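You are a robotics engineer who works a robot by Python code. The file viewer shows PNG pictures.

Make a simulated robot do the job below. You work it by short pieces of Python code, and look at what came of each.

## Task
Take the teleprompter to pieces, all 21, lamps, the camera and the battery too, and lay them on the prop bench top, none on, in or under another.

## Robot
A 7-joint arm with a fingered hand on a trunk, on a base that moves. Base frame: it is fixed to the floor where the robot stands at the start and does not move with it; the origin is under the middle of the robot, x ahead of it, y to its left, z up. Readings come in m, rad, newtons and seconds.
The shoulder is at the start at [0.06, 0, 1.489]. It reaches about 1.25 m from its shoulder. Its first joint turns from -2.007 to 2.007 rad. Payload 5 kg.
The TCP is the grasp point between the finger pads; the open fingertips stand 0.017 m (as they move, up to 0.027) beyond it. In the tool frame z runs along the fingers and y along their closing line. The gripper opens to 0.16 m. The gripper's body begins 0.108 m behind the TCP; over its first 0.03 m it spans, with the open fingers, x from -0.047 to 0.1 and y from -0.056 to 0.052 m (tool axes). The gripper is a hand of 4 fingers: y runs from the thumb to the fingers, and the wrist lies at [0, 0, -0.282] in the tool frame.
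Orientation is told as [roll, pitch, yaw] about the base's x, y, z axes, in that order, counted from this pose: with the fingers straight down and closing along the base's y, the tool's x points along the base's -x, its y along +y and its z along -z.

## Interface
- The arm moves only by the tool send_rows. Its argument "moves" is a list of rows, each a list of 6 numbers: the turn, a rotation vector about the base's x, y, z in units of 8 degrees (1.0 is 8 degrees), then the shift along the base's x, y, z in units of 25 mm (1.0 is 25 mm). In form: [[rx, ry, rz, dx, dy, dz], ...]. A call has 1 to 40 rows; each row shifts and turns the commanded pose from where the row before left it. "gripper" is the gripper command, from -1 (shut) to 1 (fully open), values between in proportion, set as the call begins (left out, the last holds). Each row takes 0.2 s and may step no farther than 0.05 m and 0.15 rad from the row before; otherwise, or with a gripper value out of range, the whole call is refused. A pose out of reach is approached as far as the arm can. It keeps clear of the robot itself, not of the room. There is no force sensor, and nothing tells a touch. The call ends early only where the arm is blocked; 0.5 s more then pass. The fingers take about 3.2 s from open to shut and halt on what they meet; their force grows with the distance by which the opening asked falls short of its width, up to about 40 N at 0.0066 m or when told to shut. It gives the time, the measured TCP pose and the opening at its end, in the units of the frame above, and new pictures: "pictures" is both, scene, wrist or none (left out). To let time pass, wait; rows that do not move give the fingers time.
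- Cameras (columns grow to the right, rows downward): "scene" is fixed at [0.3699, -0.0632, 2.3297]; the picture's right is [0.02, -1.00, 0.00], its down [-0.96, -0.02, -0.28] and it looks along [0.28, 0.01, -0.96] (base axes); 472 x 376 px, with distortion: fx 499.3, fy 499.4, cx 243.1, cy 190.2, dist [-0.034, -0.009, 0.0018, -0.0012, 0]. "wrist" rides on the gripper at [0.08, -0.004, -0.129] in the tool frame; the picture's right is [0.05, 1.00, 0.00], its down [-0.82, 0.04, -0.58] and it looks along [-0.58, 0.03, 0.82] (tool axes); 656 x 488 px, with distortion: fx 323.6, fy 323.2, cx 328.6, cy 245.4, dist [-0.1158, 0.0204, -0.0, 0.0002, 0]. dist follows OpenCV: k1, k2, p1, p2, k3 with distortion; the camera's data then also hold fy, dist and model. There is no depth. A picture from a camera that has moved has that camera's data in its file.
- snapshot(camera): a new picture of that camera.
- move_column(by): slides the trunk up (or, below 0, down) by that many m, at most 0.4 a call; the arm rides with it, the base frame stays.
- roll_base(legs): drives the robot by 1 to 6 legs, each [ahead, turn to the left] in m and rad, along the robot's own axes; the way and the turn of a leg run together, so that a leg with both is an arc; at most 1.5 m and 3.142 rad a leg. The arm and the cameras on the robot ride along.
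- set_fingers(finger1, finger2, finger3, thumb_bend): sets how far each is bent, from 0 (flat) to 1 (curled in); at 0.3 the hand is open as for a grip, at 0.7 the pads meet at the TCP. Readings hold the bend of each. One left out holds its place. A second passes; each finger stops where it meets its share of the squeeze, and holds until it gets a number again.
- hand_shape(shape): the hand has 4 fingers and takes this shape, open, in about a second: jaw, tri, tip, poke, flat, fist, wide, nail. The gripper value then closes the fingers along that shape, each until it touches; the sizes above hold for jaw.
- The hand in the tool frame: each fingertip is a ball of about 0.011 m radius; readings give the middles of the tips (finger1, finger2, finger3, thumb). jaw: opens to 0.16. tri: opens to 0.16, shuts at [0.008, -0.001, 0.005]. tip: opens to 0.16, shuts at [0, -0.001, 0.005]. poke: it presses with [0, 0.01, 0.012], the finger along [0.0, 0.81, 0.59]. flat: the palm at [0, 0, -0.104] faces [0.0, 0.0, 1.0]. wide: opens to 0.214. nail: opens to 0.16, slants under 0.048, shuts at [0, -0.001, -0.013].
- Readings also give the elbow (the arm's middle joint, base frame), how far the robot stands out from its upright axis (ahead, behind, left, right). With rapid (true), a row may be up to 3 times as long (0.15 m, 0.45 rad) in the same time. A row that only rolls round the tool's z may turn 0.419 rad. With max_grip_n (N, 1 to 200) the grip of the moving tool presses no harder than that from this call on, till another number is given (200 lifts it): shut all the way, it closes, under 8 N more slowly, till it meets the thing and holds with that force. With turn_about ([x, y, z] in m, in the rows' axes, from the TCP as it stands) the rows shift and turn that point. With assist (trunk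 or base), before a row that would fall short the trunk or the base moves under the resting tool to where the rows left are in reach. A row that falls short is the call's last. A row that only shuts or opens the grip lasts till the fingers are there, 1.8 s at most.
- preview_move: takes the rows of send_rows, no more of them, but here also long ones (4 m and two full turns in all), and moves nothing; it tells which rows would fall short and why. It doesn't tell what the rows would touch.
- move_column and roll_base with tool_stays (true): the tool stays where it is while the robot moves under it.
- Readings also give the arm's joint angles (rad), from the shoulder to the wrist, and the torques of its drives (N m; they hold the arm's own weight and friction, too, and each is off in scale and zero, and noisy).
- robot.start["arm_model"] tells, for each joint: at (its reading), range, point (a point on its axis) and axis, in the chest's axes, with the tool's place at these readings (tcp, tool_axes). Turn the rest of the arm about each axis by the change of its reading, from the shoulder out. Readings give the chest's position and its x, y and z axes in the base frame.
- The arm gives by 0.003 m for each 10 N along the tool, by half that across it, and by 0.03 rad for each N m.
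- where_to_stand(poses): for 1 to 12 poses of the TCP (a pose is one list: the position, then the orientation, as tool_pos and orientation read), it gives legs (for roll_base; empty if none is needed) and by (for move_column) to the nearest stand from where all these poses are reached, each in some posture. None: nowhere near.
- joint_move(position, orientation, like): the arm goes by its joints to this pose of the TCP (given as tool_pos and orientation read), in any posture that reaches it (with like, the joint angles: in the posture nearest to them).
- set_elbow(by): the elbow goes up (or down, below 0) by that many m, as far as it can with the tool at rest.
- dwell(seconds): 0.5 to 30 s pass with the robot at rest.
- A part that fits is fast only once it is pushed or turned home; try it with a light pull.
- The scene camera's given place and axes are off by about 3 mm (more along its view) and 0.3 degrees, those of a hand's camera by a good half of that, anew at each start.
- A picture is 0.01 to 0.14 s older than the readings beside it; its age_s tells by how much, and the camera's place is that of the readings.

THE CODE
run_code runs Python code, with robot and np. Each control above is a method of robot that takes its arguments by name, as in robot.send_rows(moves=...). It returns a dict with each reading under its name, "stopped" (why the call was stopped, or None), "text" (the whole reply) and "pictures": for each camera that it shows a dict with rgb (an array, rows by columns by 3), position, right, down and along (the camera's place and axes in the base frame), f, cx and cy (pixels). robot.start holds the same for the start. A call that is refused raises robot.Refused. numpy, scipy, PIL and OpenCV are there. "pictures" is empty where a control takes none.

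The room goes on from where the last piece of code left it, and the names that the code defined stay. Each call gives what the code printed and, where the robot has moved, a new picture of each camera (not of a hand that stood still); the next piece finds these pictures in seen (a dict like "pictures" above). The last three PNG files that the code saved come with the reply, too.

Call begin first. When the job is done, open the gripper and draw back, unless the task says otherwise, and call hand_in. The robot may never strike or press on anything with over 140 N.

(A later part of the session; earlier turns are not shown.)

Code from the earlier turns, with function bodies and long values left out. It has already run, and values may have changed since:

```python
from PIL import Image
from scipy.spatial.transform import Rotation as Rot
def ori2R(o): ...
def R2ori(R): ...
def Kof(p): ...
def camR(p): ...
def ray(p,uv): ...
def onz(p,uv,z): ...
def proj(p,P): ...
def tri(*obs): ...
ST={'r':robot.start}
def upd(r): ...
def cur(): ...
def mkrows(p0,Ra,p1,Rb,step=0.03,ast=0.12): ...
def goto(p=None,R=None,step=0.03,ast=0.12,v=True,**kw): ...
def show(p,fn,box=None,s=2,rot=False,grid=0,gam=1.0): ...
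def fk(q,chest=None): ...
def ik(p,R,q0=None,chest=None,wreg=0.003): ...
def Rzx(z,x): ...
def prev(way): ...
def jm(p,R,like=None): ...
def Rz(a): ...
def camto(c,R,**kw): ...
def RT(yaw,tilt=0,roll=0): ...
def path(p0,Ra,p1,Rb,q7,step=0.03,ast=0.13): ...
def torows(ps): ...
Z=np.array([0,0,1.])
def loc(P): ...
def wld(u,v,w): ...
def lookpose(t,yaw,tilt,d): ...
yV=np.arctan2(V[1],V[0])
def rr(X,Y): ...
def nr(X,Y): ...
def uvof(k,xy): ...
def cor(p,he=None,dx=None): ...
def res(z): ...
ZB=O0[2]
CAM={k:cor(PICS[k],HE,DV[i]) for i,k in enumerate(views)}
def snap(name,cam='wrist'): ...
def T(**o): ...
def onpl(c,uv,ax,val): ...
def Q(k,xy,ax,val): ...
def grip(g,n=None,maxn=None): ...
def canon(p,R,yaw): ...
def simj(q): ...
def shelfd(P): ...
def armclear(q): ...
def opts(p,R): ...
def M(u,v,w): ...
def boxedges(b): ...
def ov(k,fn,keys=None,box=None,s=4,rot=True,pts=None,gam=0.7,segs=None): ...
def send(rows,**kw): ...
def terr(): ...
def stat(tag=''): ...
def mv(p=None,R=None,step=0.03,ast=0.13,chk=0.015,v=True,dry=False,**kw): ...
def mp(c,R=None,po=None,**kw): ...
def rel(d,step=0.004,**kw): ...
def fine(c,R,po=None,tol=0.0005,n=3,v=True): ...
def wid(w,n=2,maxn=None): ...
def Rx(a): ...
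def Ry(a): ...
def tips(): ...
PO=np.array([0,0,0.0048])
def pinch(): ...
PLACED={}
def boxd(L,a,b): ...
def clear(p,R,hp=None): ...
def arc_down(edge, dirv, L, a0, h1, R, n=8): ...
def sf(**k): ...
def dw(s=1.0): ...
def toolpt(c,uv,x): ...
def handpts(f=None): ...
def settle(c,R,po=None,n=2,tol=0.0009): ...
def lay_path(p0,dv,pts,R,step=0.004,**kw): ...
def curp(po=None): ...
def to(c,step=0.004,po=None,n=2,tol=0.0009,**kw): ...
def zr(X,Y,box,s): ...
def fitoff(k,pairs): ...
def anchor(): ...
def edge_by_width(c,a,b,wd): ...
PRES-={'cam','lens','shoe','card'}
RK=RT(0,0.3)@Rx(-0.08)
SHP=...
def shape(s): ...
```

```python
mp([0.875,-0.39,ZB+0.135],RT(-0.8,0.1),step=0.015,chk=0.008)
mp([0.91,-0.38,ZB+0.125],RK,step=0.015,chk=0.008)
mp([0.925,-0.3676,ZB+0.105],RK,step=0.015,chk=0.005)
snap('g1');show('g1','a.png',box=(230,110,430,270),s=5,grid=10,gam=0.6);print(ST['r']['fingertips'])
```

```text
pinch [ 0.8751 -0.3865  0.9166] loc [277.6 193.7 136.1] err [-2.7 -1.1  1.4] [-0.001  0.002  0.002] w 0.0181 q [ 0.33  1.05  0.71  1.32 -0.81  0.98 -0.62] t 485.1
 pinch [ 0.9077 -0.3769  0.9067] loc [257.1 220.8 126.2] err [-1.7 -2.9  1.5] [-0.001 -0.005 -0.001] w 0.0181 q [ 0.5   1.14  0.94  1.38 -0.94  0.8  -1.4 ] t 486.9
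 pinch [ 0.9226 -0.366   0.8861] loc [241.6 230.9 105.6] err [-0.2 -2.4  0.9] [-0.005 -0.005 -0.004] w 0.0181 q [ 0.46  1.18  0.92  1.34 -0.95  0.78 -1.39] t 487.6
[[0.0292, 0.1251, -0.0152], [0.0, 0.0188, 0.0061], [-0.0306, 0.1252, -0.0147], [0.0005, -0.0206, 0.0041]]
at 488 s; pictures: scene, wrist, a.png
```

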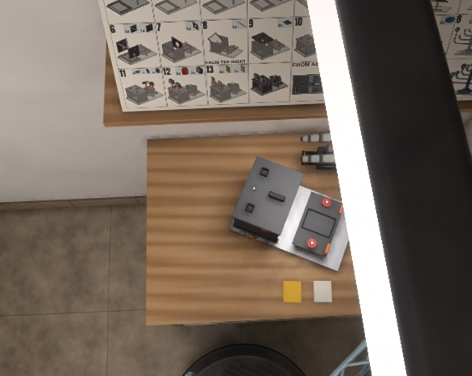

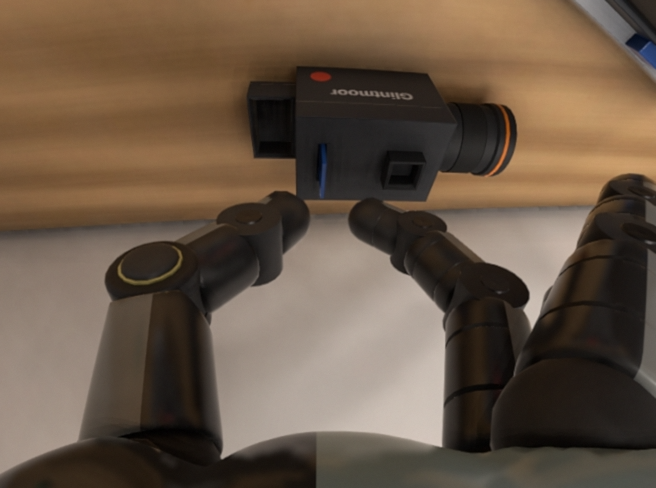

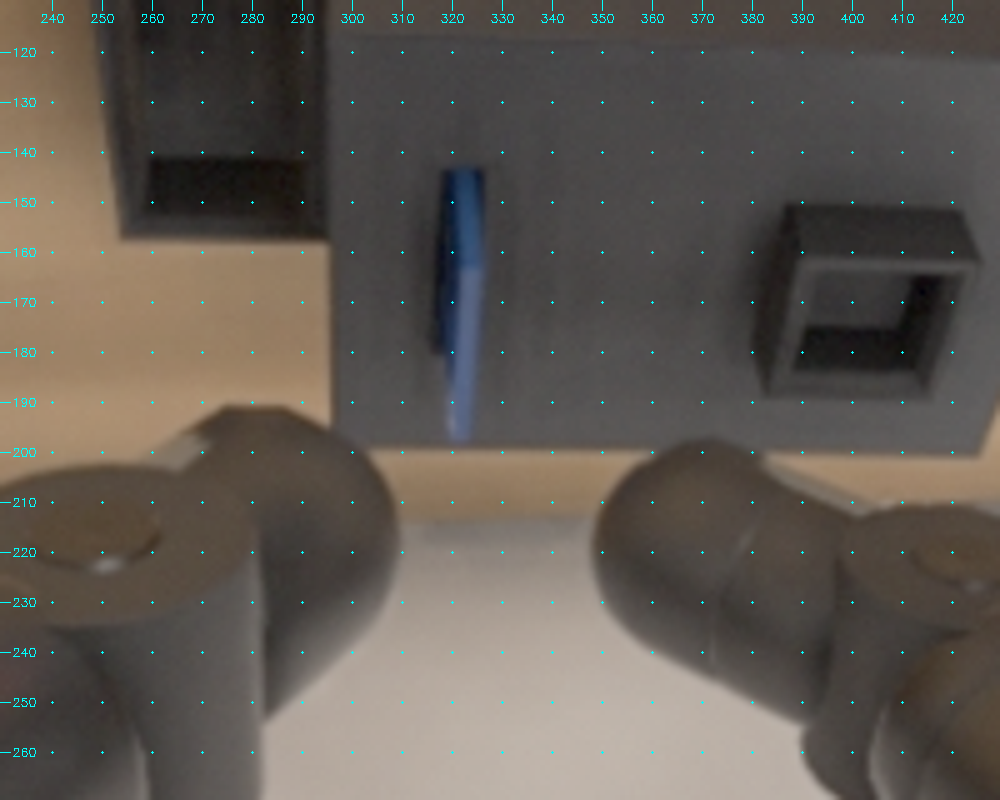

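```python
g=CAM['g1']
for h in(0.059,0.061,0.063): print(h,onz(g,(300,116.5),ZB+h),onz(g,(300,199.3),ZB+h))
for h in(0.076,0.078): print(h,onz(g,(324,162.3),ZB+h),onz(g,(321.5,197.5),ZB+h))
print('near end base',onz(g,(322.5,143.3),ZB+0.061))
cc=(onz(g,(324,162.3),ZB+0.077)+onz(g,(321.5,197.5),ZB+0.077))/2;print(cc)
to([cc[0],cc[1],ZB+0.085],step=0.004,n=1)
to([cc[0],cc[1],ZB+0.074],step=0.002,n=2,tol=0.0007);print(tips()[:,2])
snap('g2');show('g2','a.png',box=(250,150,410,280),s=6,grid=10,gam=0.5)
```

```text
0.059 [ 0.8988 -0.3795  0.8395] [ 0.9579 -0.3795  0.8395]
0.061 [ 0.8976 -0.3795  0.8415] [ 0.9559 -0.3795  0.8415]
0.063 [ 0.8965 -0.3795  0.8435] [ 0.954  -0.3795  0.8435]
0.076 [ 0.9146 -0.3672  0.8565] [ 0.9397 -0.3672  0.8565]
0.078 [ 0.9131 -0.3673  0.8585] [ 0.9378 -0.3674  0.8585]
near end base [ 0.9134 -0.3673  0.8415]
[ 0.9263 -0.3673  0.8575]
to pinch [ 0.927  -0.3663  0.8642] loc [240.3 235.1  83.7] err [-0.6 -1.6  0.8] [-0.002 -0.007 -0.007] w 0.0181 q [ 0.44  1.2   0.9   1.33 -0.96  0.76 -1.39] t 489.6
to pinch [ 0.9265 -0.3665  0.8556] loc [240.7 234.7  75.1] err [-1.6 -1.5  3.7] [-0.003 -0.002 -0.003] w 0.0179 q [ 0.44  1.22  0.89  1.32 -0.96  0.75 -1.39] t 491.8
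[ 94.9  76.2 111.9  73.9]
at 492 s; pictures: scene, wrist, a.png
```

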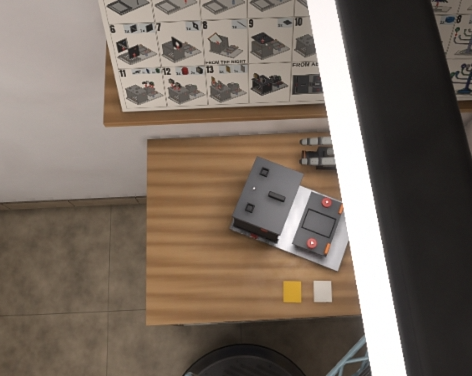

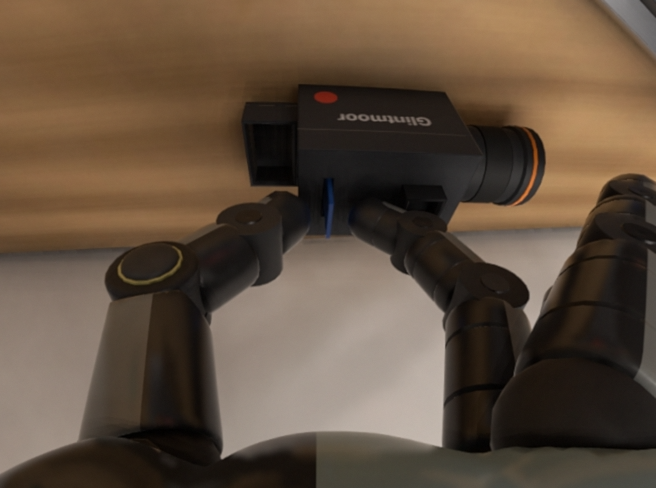

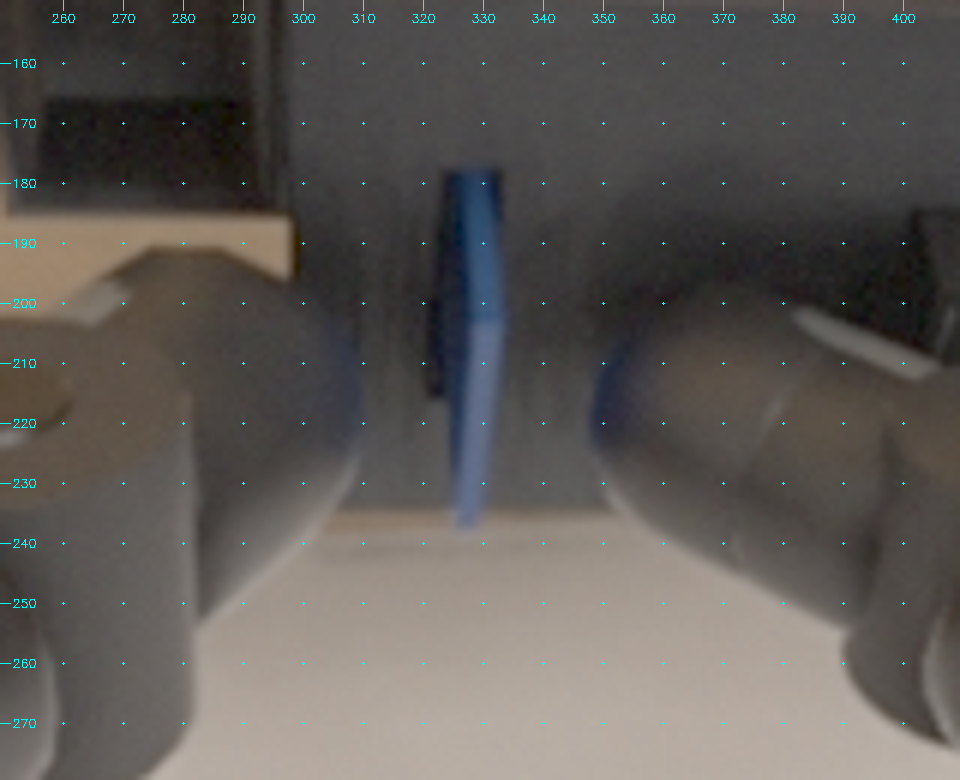

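```python
rel(Z*0.025,step=0.005);anchor()
RK=RT(0,0.72)@Rx(-0.035)
tg=np.array([cc[0]-0.005,cc[1],ZB+0.074])
print(clear(tg-RK@PO,RK))
mp(tg+Z*0.022,RK,step=0.01,ast=0.08,chk=0.003)
to(tg+Z*0.008,step=0.004,n=1)
snap('g2');show('g2','a.png',box=(250,150,410,280),s=6,grid=10,gam=0.5)
```

```text
pinch [ 0.9271 -0.3664  0.8759] loc [240.4 235.2  95.4] err [-2.2 -1.2 -0.7] [-0.001 -0.005 -0.004] w 0.0179 q [ 0.45  1.2   0.92  1.33 -0.97  0.79 -1.38] t 493.3
{'tp': np.float64(0.020990375142621122), 'placed': np.float64(-0.0013456918979427458), 'shelf': np.float64(0.2576903425824242), 'wall': np.float64(0.08550103769422364), 'rwall': np.float64(0.31570721608209007), 'bench': np.float64(0.06065430810205731)}
 pinch [ 0.9203 -0.3678  0.8773] loc [244.1 229.4  96.8] err [ 1.5 -0.3  1.1] [-0.006  0.001  0.002] w 0.018 q [ 0.18  0.92  0.25  1.67 -1.15 -0.17 -0.88] t 495.3
to pinch [ 0.9211 -0.3666  0.8626] loc [242.6 229.7  82.1] err [ 1.5 -0.6  2. ] [-0.005  0.     0.003] w 0.018 q [ 0.14  0.94  0.2   1.67 -1.11 -0.2  -0.9 ] t 496.9
at 497 s; pictures: scene, wrist, a.png
```

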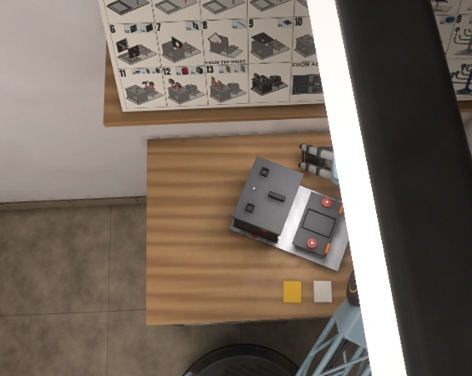

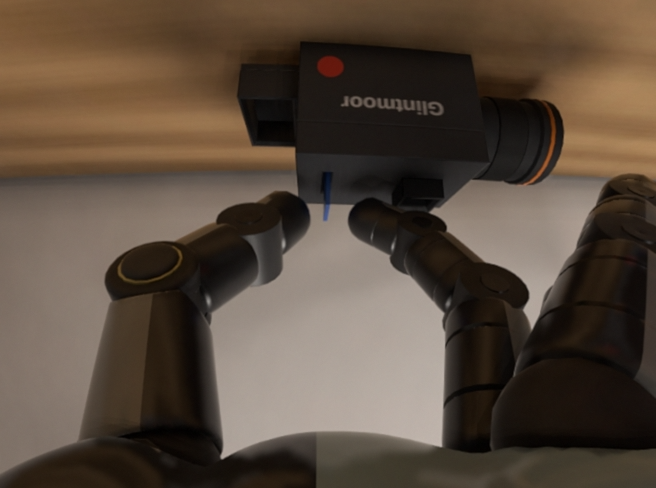

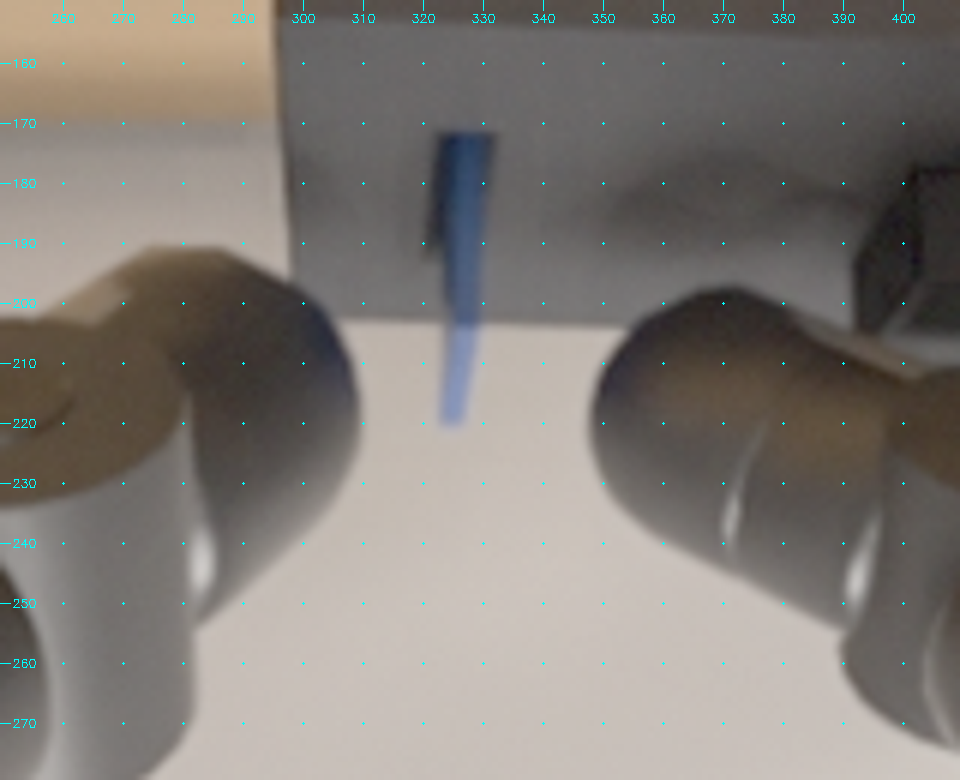

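```python
tg=np.array([0.921,-0.3678,ZB+0.0742])
to(tg,step=0.002,n=2,tol=0.0007);print(tips()[:,2])
snap('g2');show('g2','a.png',box=(250,150,410,280),s=6,grid=10,gam=0.5)
g=CAM['g2'];print(proj(g,[[0.9143,-0.3673,ZB+0.0776],[0.921,-0.3673,ZB+0.0776],[0.921,-0.3673,ZB+0.061],curp()]))
```

```text
to pinch [ 0.9211 -0.368   0.8552] loc [244.  230.2  74.7] err [1.7 0.2 4.5] [-0.002  0.002 -0.   ] w 0.0177 q [ 0.13  0.95  0.18  1.66 -1.08 -0.22 -0.92] t 499.1
[ 74.6  74.6 113.6  74.8]
[[329.9977 218.9284]
 [329.0976 223.3119]
 [329.1942 190.6808]
 [327.7788 218.5355]]
at 499 s; pictures: scene, wrist, a.png
```

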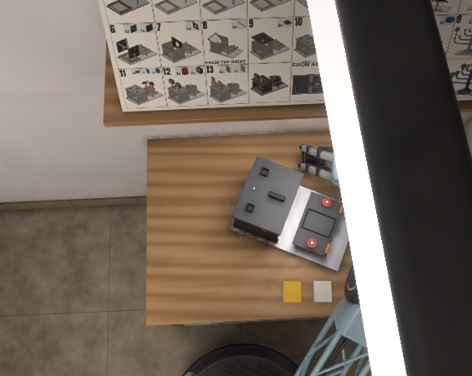

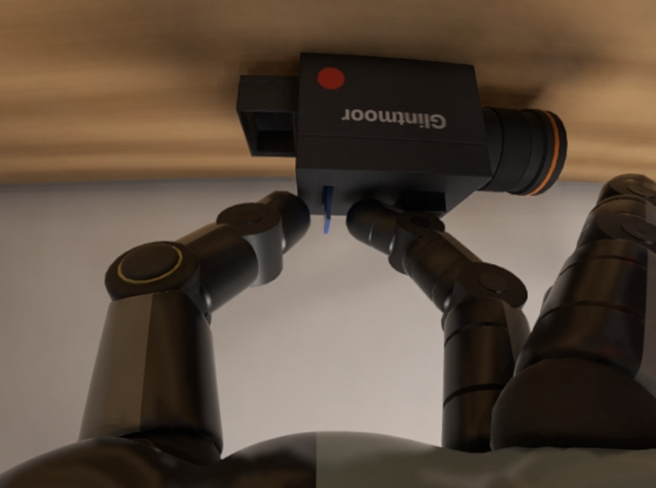

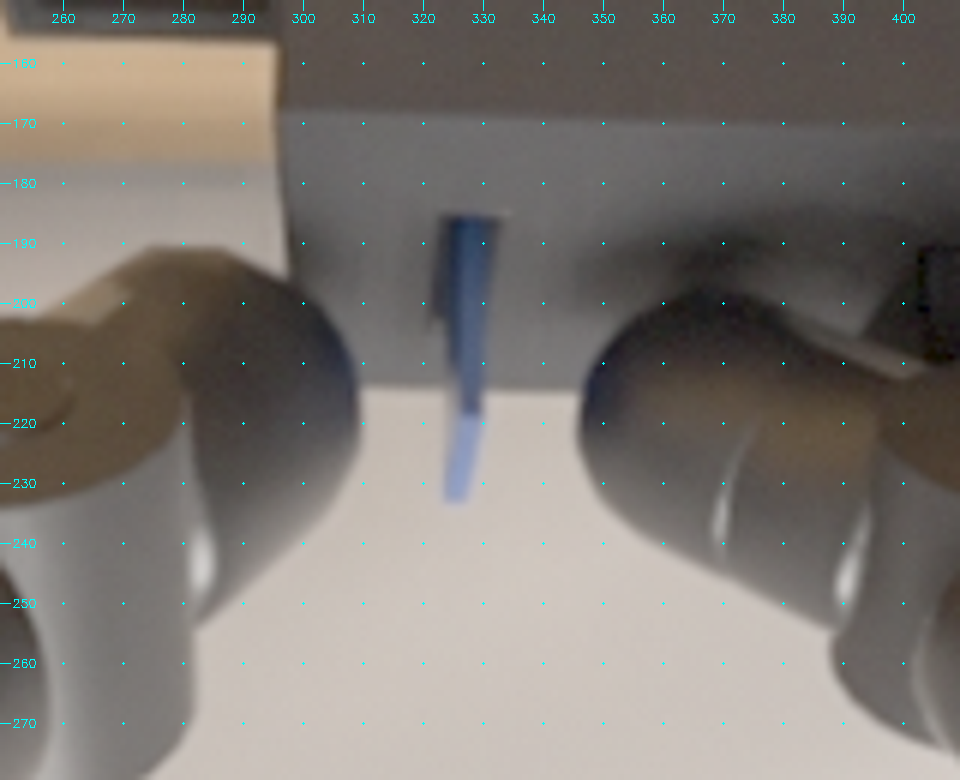

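```python
rel(Z*0.001+np.array([0,-0.0004,0]))
r=grip(-1,10,10);stat('closed');print(tips()[:,2],r['fingertips'])
snap('g2')
r=rel(Z*0.007,step=0.0015);snap('g3');print(ST['r']['fingertips'])
Image.fromarray(np.hstack([ov(k,None,[],box=(270,150,390,270),s=4.5,gam=0.5) for k in('g2','g3')])).save('a.png')
```

```text
pinch [ 0.9212 -0.3676  0.8554] loc [243.6 230.1  74.9] err [1.5 0.2 3.6] [-0.002  0.002 -0.   ] w 0.0176 q [ 0.13  0.95  0.18  1.66 -1.08 -0.22 -0.92] t 499.3
closed pinch [ 0.9201 -0.3694  0.8556] loc [245.7 229.7  75.1] err [ 1.9 -0.4  2.6] [-0.001 -0.003 -0.002] w 0.0032 q [ 0.13  0.95  0.18  1.66 -1.08 -0.22 -0.92] t 502.2
[57.6 74.2 96.7 75.9] [[0.0306, 0.0959, 0.0033], [0.0, 0.0077, 0.0052], [-0.0299, 0.0949, 0.0042], [-0.0005, -0.0126, 0.0027]]
 pinch [ 0.9205 -0.3695  0.8595] loc [245.6 230.2  79. ] err [ 2.8 -0.1  0.5] [-0.006 -0.     0.001] w 0.0002 q [ 0.14  0.94  0.2   1.66 -1.11 -0.2  -0.9 ] t 503.6
[[0.0294, 0.102, 0.0007], [0.0002, 0.0093, 0.0059], [-0.0304, 0.1024, 0.0013], [-0.0001, -0.0125, 0.004]]
at 504 s; pictures: scene, wrist, a.png
```

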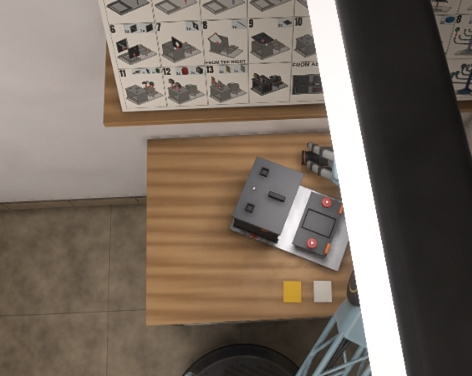

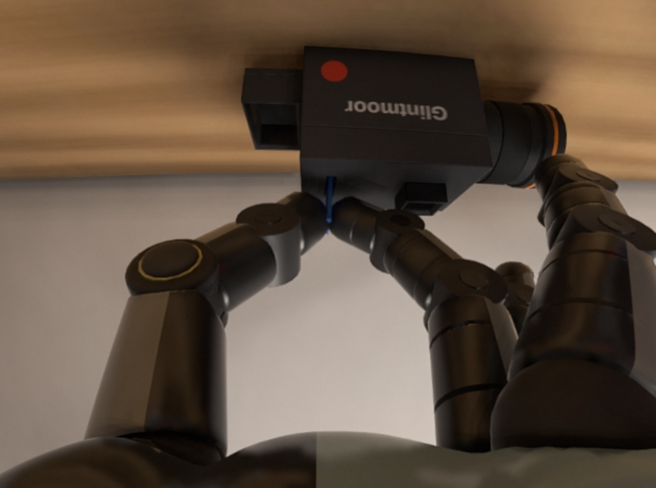

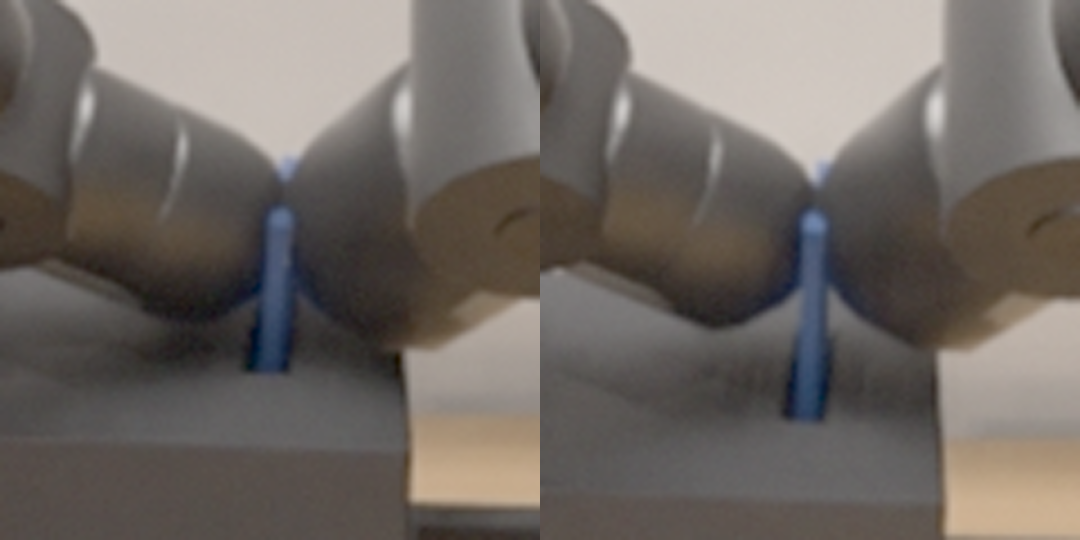

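```python
r=rel(Z*0.010,step=0.002);snap('g2');r=rel(Z*0.014,step=0.002);snap('g3');dw(1.5);snap('g4');print(ST['r']['fingertips'])
Image.fromarray(np.hstack([ov(k,None,[],box=(285,110,375,270),s=4.4,gam=0.5) for k in('g2','g3','g4')])).save('a.png')
```

```text
pinch [ 0.9204 -0.3693  0.8704] loc [245.5 230.   89.9] err [ 2.7 -0.2  1.4] [-0.004 -0.001  0.003] w 0.0001 q [ 0.16  0.93  0.22  1.67 -1.13 -0.18 -0.88] t 505.3
 pinch [ 0.9203 -0.3695  0.8857] loc [245.7 230.  105.2] err [ 2.9 -0.3  2.7] [-0.004 -0.001  0.001] w 0.0001 q [ 0.19  0.91  0.27  1.68 -1.18 -0.15 -0.86] t 507.1
[[0.0294, 0.102, 0.0007], [0.0002, 0.0093, 0.0059], [-0.0304, 0.1029, 0.0], [-0.0001, -0.0125, 0.004]]
at 509 s; pictures: scene, wrist, a.png
```

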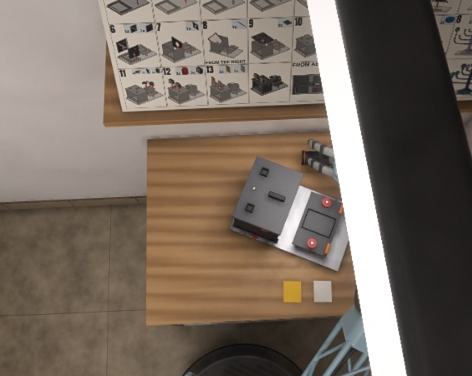

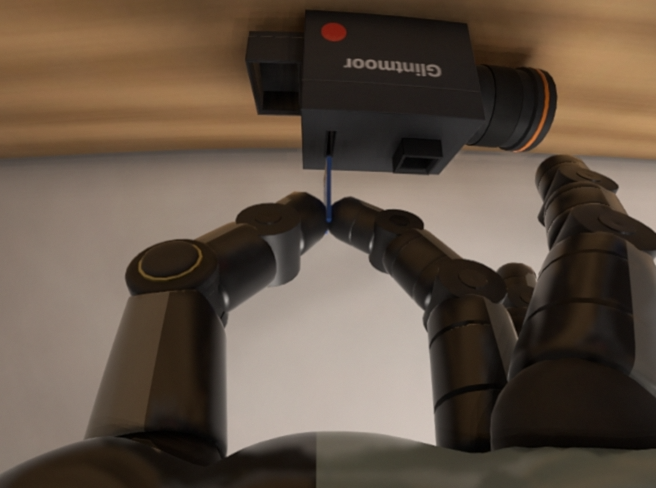

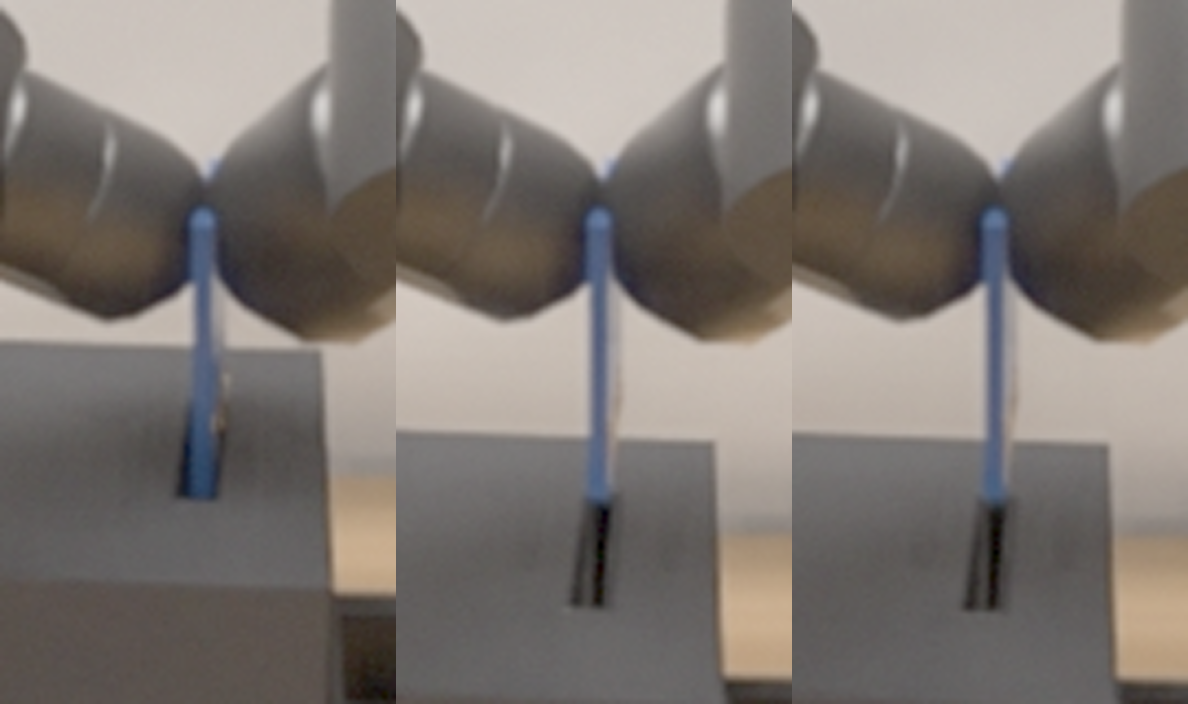

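```python
PLACED['camera']=(0.897,0.956,-0.41,-0.245,0.073)
RL=Rot.from_rotvec([0.62,0,0]).as_matrix()@RT(0,0.2);print(RL[:,1])
c=np.array([0.90,-0.525,ZB+0.029]);print(clear(c-RL@PO,RL));opts(c,RL)
rel(Z*0.02,step=0.005);anchor()
mp([0.91,-0.45,ZB+0.13],RT(0,0.45),step=0.012,ast=0.06,chk=0.005)
```

```text
[0.     0.8139 0.581 ]
{'tp': np.float64(0.11318673565756003), 'placed': np.float64(0.03257443180649639), 'shelf': np.float64(0.28773252483417117), 'wall': np.float64(0.09750925710724774), 'rwall': np.float64(0.004680839048420704), 'bench': np.float64(0.00939135382115709)}
 pinch [ 0.9195 -0.3681  0.9054] loc [244.7 228.7 124.9] err [ 1.9 -1.5  2.4] [-0.005 -0.001 -0.001] w 0.0001 q [ 0.25  0.89  0.35  1.68 -1.24 -0.1  -0.82] t 510.0
 pinch [ 0.9114 -0.4494  0.9121] loc [323.6 249.9 131.6] err [-0.7  1.4  1.8] [ 0.    -0.001  0.002] w 0.0001 q [ 0.59  1.13  0.92  1.44 -1.08  0.62 -1.36] t 512.0
at 512 s; pictures: scene, wrist
```

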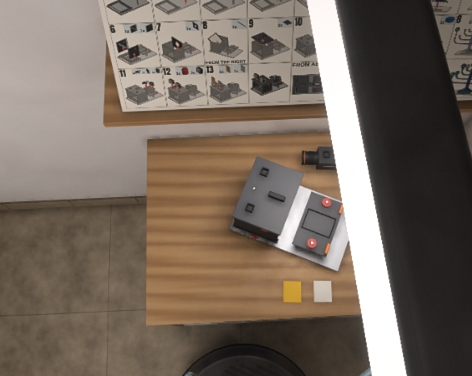

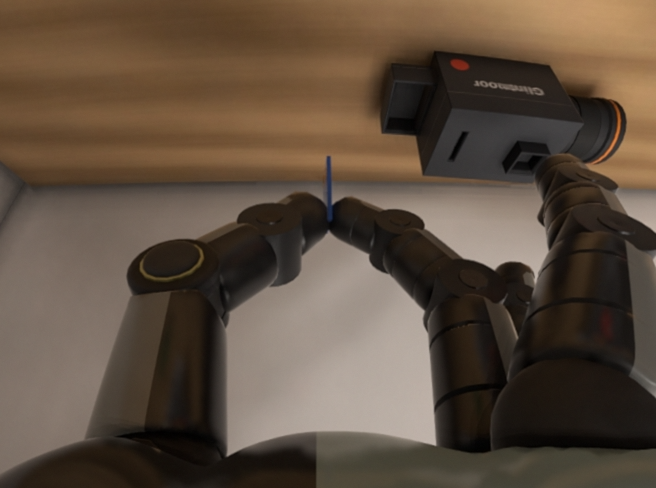

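```python
RL=Rz(-np.pi/2)@Rot.from_rotvec([0.62,0,0]).as_matrix()@RT(0,0.35)
c=np.array([0.895,-0.485,ZB+0.028]);print(clear(c-RL@PO,RL));opts(c,RL)
mp([0.885,-0.48,ZB+0.12],RL,step=0.012,ast=0.07,chk=0.008)
mp(c+Z*0.02,RL,step=0.012,chk=0.005)
snap('g1');show('g1','a.png',box=(230,110,430,270),s=4,gam=0.6)
```

```text
{'tp': np.float64(0.041973270923272195), 'placed': np.float64(0.011914097554688398), 'shelf': np.float64(0.29920748898489913), 'wall': np.float64(0.04522327718335923), 'rwall': np.float64(0.2677754150447334), 'bench': np.float64(0.009115114758194166)}
  q [ 0.23  1.06  0.3   1.6   0.88 -0.34 -1.4 ] e 0.0001 shelf 0.176 elb [ 0.4639 -0.3597  1.3934]
  q [-0.12  1.04 -0.18  1.6  -0.01 -0.18 -0.19] e 0.0001 shelf 0.144 elb [ 0.5189 -0.2368  1.4005]
 pinch [ 0.8854 -0.4811  0.9007] loc [362.5 236.8 120.2] err [ 0.8  1.3 -0.1] [ 0.    -0.006  0.005] w 0.0001 q [-0.26  0.9  -0.37  1.69 -0.79 -0.15  0.66] t 517.4
 pinch [ 0.8956 -0.487   0.8297] loc [364.3 248.4  49.2] err [2.  0.9 1. ] [ 0.    -0.006  0.005] w 0.0001 q [-0.3   1.05 -0.44  1.63 -0.7  -0.23  0.66] t 519.3
at 519 s; pictures: scene, wrist, a.png
```

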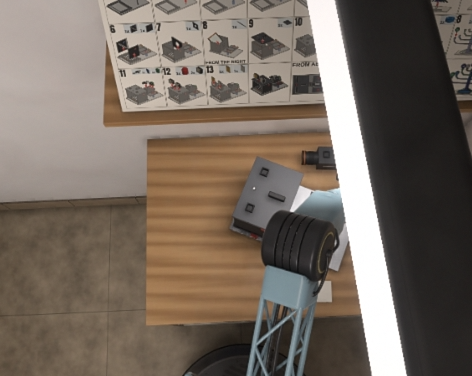

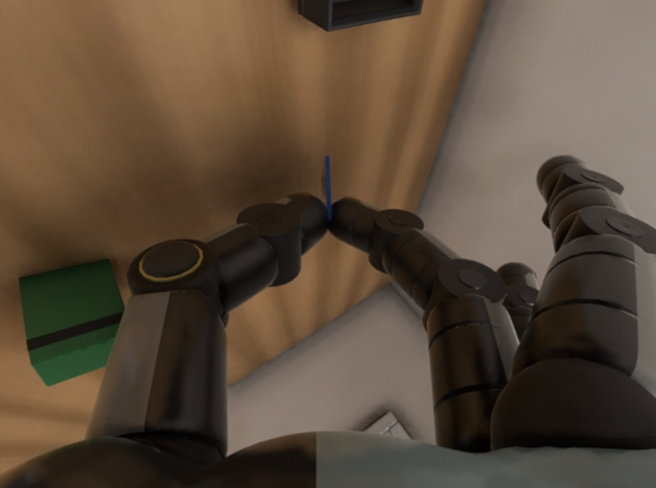

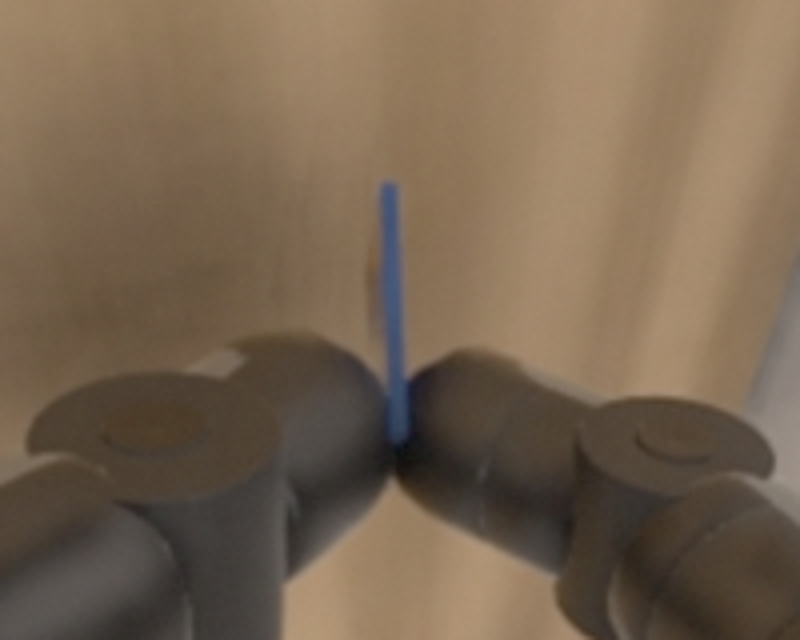

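```python
to(c-Z*0.0005,step=0.003,n=1);print(tips()[:,2])
snap('g5');wid(0.014,5);snap('g6')
rel(-RL[:,2]*0.03+Z*0.005,step=0.003,chk=0.002);snap('g7');rel(Z*0.06,step=0.012,chk=0.002);snap('g8')
Image.fromarray(np.hstack([ov(k,None,[],box=(240,90,400,270),s=1.9,gam=0.6,rot=False) for k in('g5','g6','g7','g8')])).save('a.png')
```

```text
to pinch [ 0.8951 -0.4827  0.8073] loc [360.5 246.4  26.8] err [-1.4 -0.1  1.1] [ 0.002 -0.006  0.005] w 0.0001 q [-0.32  1.09 -0.47  1.61 -0.66 -0.26  0.65] t 521.6
[80.  31.2 98.5 20.8]
 pinch [ 0.8778 -0.4723  0.8354] loc [356.9 226.5  54.9] err [-1.1 -0.5  1.3] [ 0.002 -0.006  0.005] w 0.0138 q [-0.35  1.03 -0.48  1.69 -0.67 -0.26  0.65] t 526.5
 pinch [ 0.8786 -0.4718  0.8942] loc [356.1 227.1 113.7] err [-1.9  0.   0.1] [ 0.    -0.006  0.005] w 0.0139 q [-0.3   0.91 -0.42  1.72 -0.76 -0.18  0.66] t 528.2
at 528 s; pictures: scene, wrist, a.png
```

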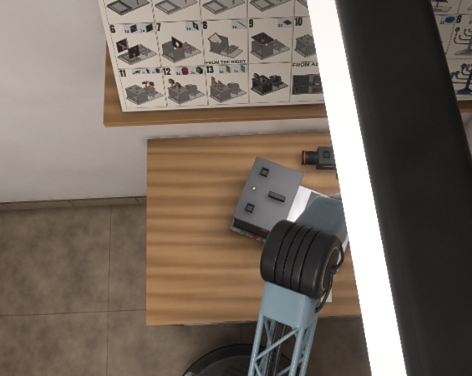

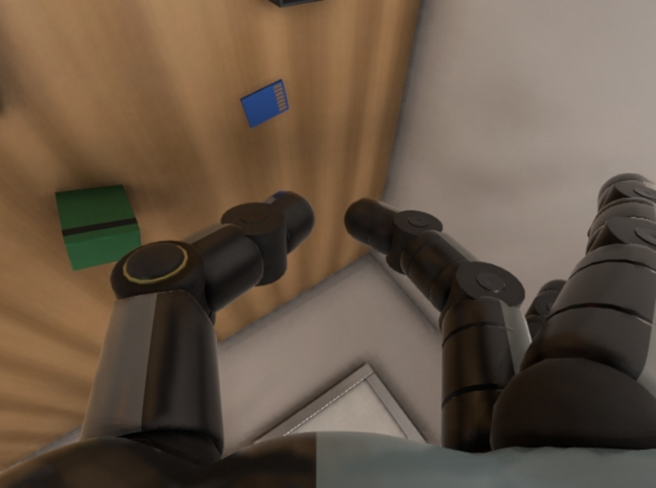

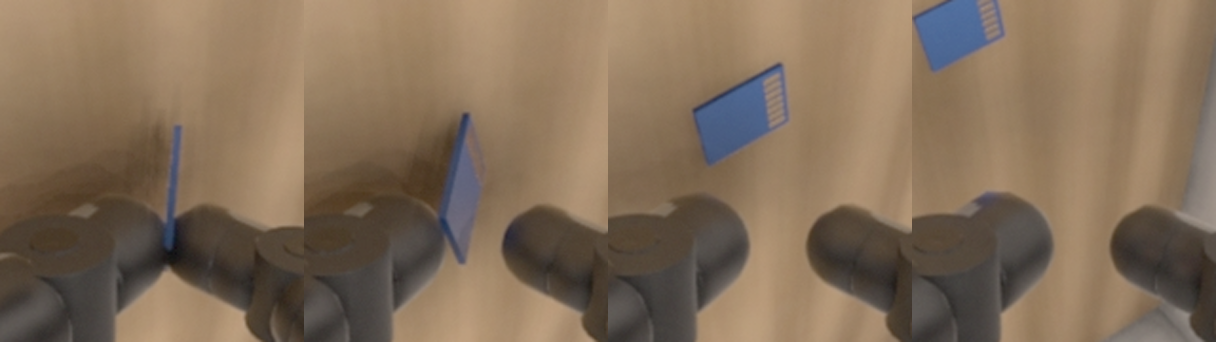

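```python
PLACED['card']=(0.88,0.92,-0.50,-0.46,0.003)
print(onz(CAM['g8'],(264,103),ZB))
mp([0.80,-0.42,1.0],RT(-1.2,0.15),step=0.02,ast=0.08)
RR=RT(yV,0)
mp([0.72,-0.25,1.03],RR,step=0.025)
shape('jaw');grip(1,3)
mp(M(80,0,200),RR,step=0.02);print(armclear(ST['r']['joint angles']),ST['r']['fingertips'])
snap('g1');ov('g1','a.png',['roof','handle'],box=(80,0,600,330),s=2.3,gam=0.6,pts=[M(*t) for t in tips()])
```

```text
[ 0.9028 -0.478   0.7805]
 pinch [ 0.8018 -0.4168  1.0014] loc [331.8 135.9 220.9] err [-3.3  0.7  1.3] [0.002 0.001 0.001] w 0.0139 q [ 0.33  0.78  0.55  1.52 -0.63  0.91 -0.31] t 530.9
 pinch [ 0.7204 -0.2468  1.0316] loc [201.6  -0.4 251.1] err [-3.1 -0.4  1.4] [-0.001 -0.001  0.001] w 0.0139 q [ 0.44  0.67  0.85  1.8  -0.62  0.95 -0.93] t 532.9
 pinch [ 0.7652 -0.1314  0.9785] loc [ 77.8   0.7 198. ] err [-2.2  0.9 -2. ] [-0.003 -0.002 -0.001] w 0.1597 q [ 0.19  0.78  0.78  1.74 -0.67  0.92 -0.73] t 536.9
0.037 [[0.03, 0.0903, 0.0059], [0.0001, 0.0899, 0.0064], [-0.0306, 0.0897, 0.0097], [0.0003, -0.0926, 0.0033]]
at 537 s; pictures: scene, wrist, a.png
```

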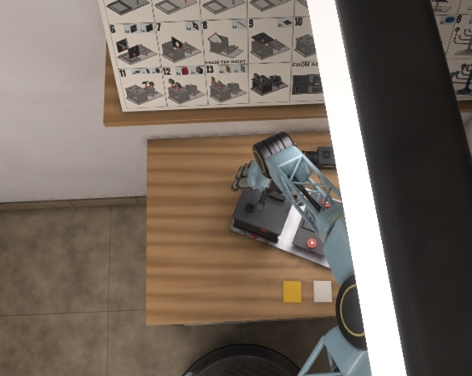

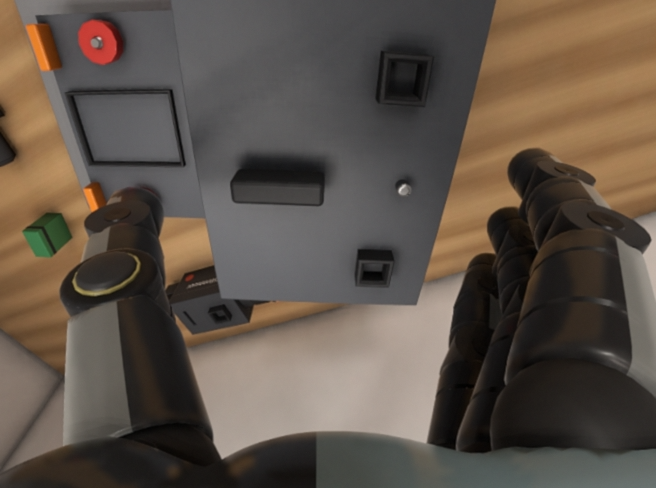

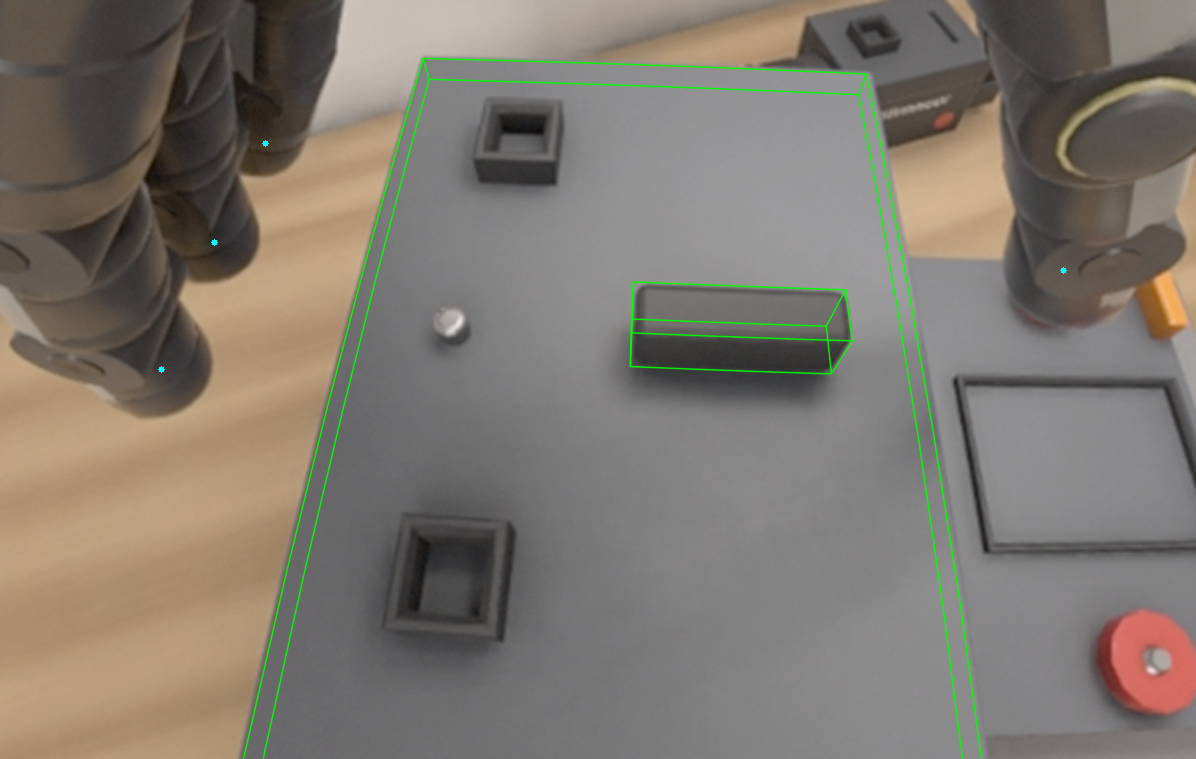

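```python
grip(0.9,2);r=grip(1,3);print(r['fingertips'])
PRES-={'roof','handle','sockN','sockF'}
RR=RT(yV,0)@Rx(-0.014);anchor()
mp(M(80,0,180),RR,step=0.008,chk=0.0)
to(M(80.3,0,172),n=1);to(M(80.3,0,152.5),step=0.004);print(tips())
snap('g1')
r=grip(-1,10,25);stat('closed');print(tips())
snap('g2')
r=rel(Z*0.008,step=0.002);snap('g3');print(tips())
Image.fromarray(np.vstack([ov(k,None,['roof'],box=(80,100,600,330),s=1.9,gam=0.55) for k in('g2','g3')])).save('a.png')
```

```text
[[0.0299, 0.0912, 0.0061], [-0.0005, 0.0909, 0.0061], [-0.0296, 0.0908, 0.0061], [0.0, -0.0934, 0.0035]]
 pinch [ 0.7626 -0.1336  0.9621] loc [ 80.8  -0.9 181.6] err [ 0.9 -1.2  1.6] [ 0.001 -0.003 -0.003] w 0.1597 q [ 0.2   0.79  0.77  1.76 -0.68  0.88 -0.72] t 540.3
to pinch [ 0.7638 -0.133   0.9524] loc [ 79.8  -0.  171.9] err [ 1.3 -1.1  1.4] [ 0.001 -0.003 -0.003] w 0.1597 q [ 0.18  0.8   0.76  1.76 -0.7   0.86 -0.72] t 541.8
to pinch [ 0.7641 -0.133   0.9332] loc [ 79.7   0.2 152.7] err [ 1.6 -0.5  1.5] [ 0.001 -0.003 -0.003] w 0.1597 q [ 0.17  0.82  0.74  1.76 -0.71  0.84 -0.7 ] t 543.7
[[-11.5 -29.7 152.4]
 [-11.1   0.7 152.4]
 [-10.9  29.8 152.4]
 [173.2  -0.3 153. ]]
closed pinch [ 0.7636 -0.1345  0.9321] loc [ 81.2   0.3 151.6] err [ 1.8 -0.3  1.4] [-0.003  0.    -0.001] w 0.144 q [ 0.18  0.83  0.74  1.76 -0.71  0.84 -0.71] t 546.9
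[[ -0.5 -29.  151.9]
 [ -0.8   0.5 152.4]
 [ -1.2  30.2 151.6]
 [166.1   0.  150.7]]
 pinch [ 0.7643 -0.1337  0.9423] loc [ 80.2   0.7 161.8] err [0.8 0.1 3.6] [-0.001  0.002 -0.001] w 0.1436 q [ 0.18  0.81  0.75  1.76 -0.7   0.85 -0.72] t 548.4
[[ -1.5 -28.6 162.2]
 [ -1.8   0.9 162.8]
 [ -2.2  30.6 162.1]
 [165.1   0.4 160.7]]
at 548 s; pictures: scene, wrist, a.png
```

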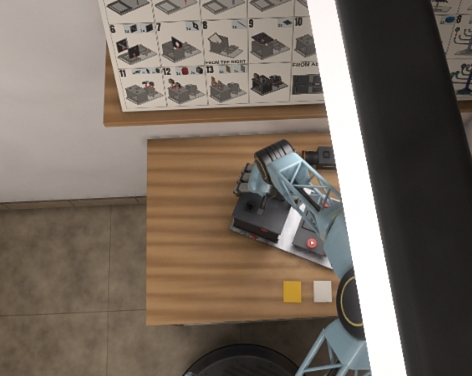

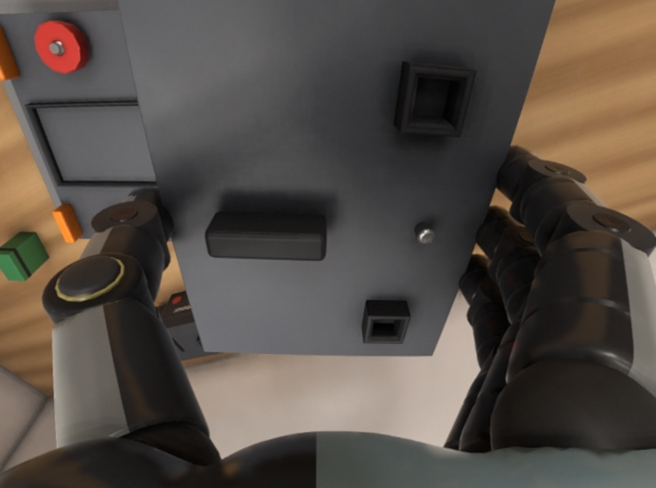

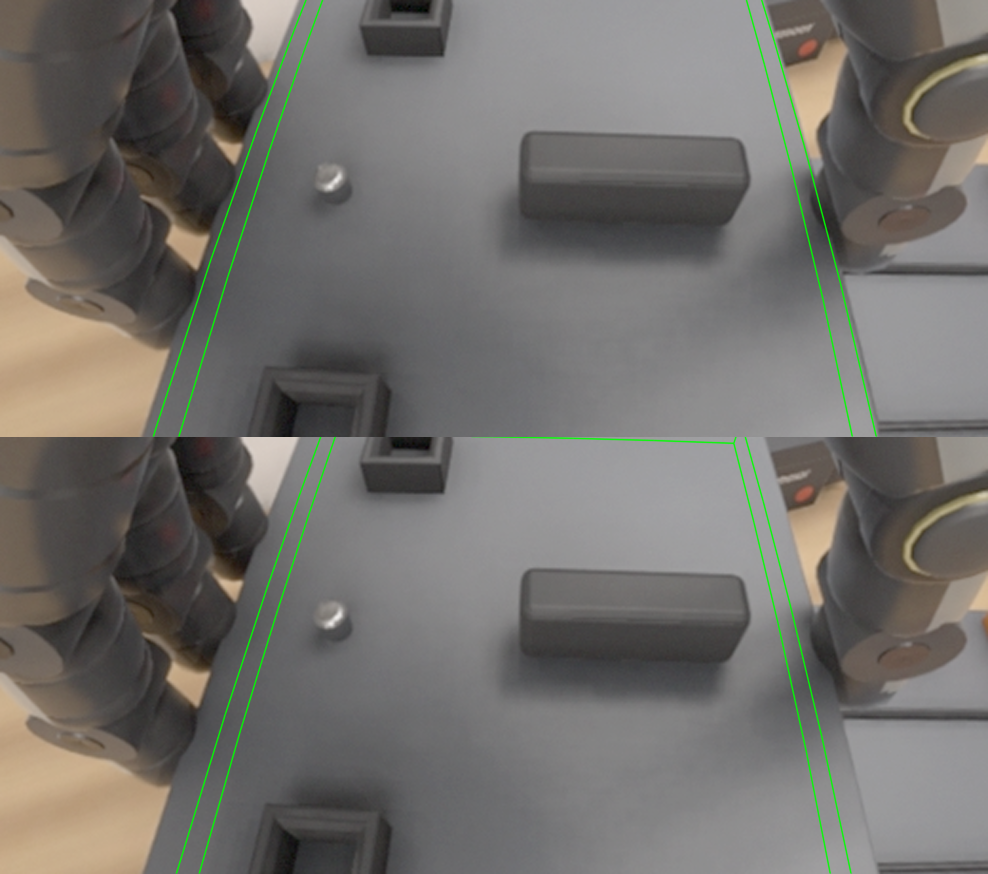

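```python
rel(Z*0.012,step=0.003);rel(Z*0.018,step=0.006);anchor()
mp(M(300,-10,192),RR,step=0.02,chk=0.005);snap('g1')
RF=RT(-np.pi/2+0.05,0)@Rx(-0.014)
mp([0.76,-0.55,ZB+0.17],RF,step=0.02,ast=0.07)
mp([0.805,-0.665,ZB+0.09],RF,step=0.02,chk=0.01)
snap('g2');show('g2','a.png',s=1.5,gam=0.7,rot=True)
```

```text
pinch [ 0.7621 -0.1337  0.9535] loc [ 81.   -1.4 173. ] err [ 1.  -1.8  2.4] [-0.003  0.002 -0.001] w 0.1439 q [ 0.19  0.8   0.76  1.76 -0.68  0.86 -0.72] t 549.7
 pinch [ 0.763  -0.1344  0.9708] loc [ 81.3  -0.3 190.3] err [ 1.4 -0.7  1.7] [-0.003  0.002 -0.001] w 0.1439 q [ 0.21  0.78  0.79  1.75 -0.68  0.89 -0.73] t 550.7
 pinch [ 0.676  -0.3364  0.9719] loc [301.1 -10.3 191.4] err [-0.6 -0.2  0. ] [-0.002  0.006  0.   ] w 0.1439 q [ 0.58  0.72  0.8   1.88 -0.67  0.84 -1.04] t 553.6
 pinch [ 0.7593 -0.5494  0.9488] loc [470.9 142.9 168.3] err [-0.9  0.8 -1.1] [-0.001  0.002 -0.001] w 0.1434 q [ 0.47  0.92  0.49  1.34 -0.46  0.98 -0.35] t 557.4
 pinch [ 0.8026 -0.6646  0.8698] loc [563.3 224.1  89.3] err [-0.2 -0.7 -0.1] [-0.003  0.003  0.002] w 0.1434 q [ 0.45  1.23  0.47  0.86 -0.48  1.13 -0.51] t 559.4
at 559 s; pictures: scene, wrist, a.png
```

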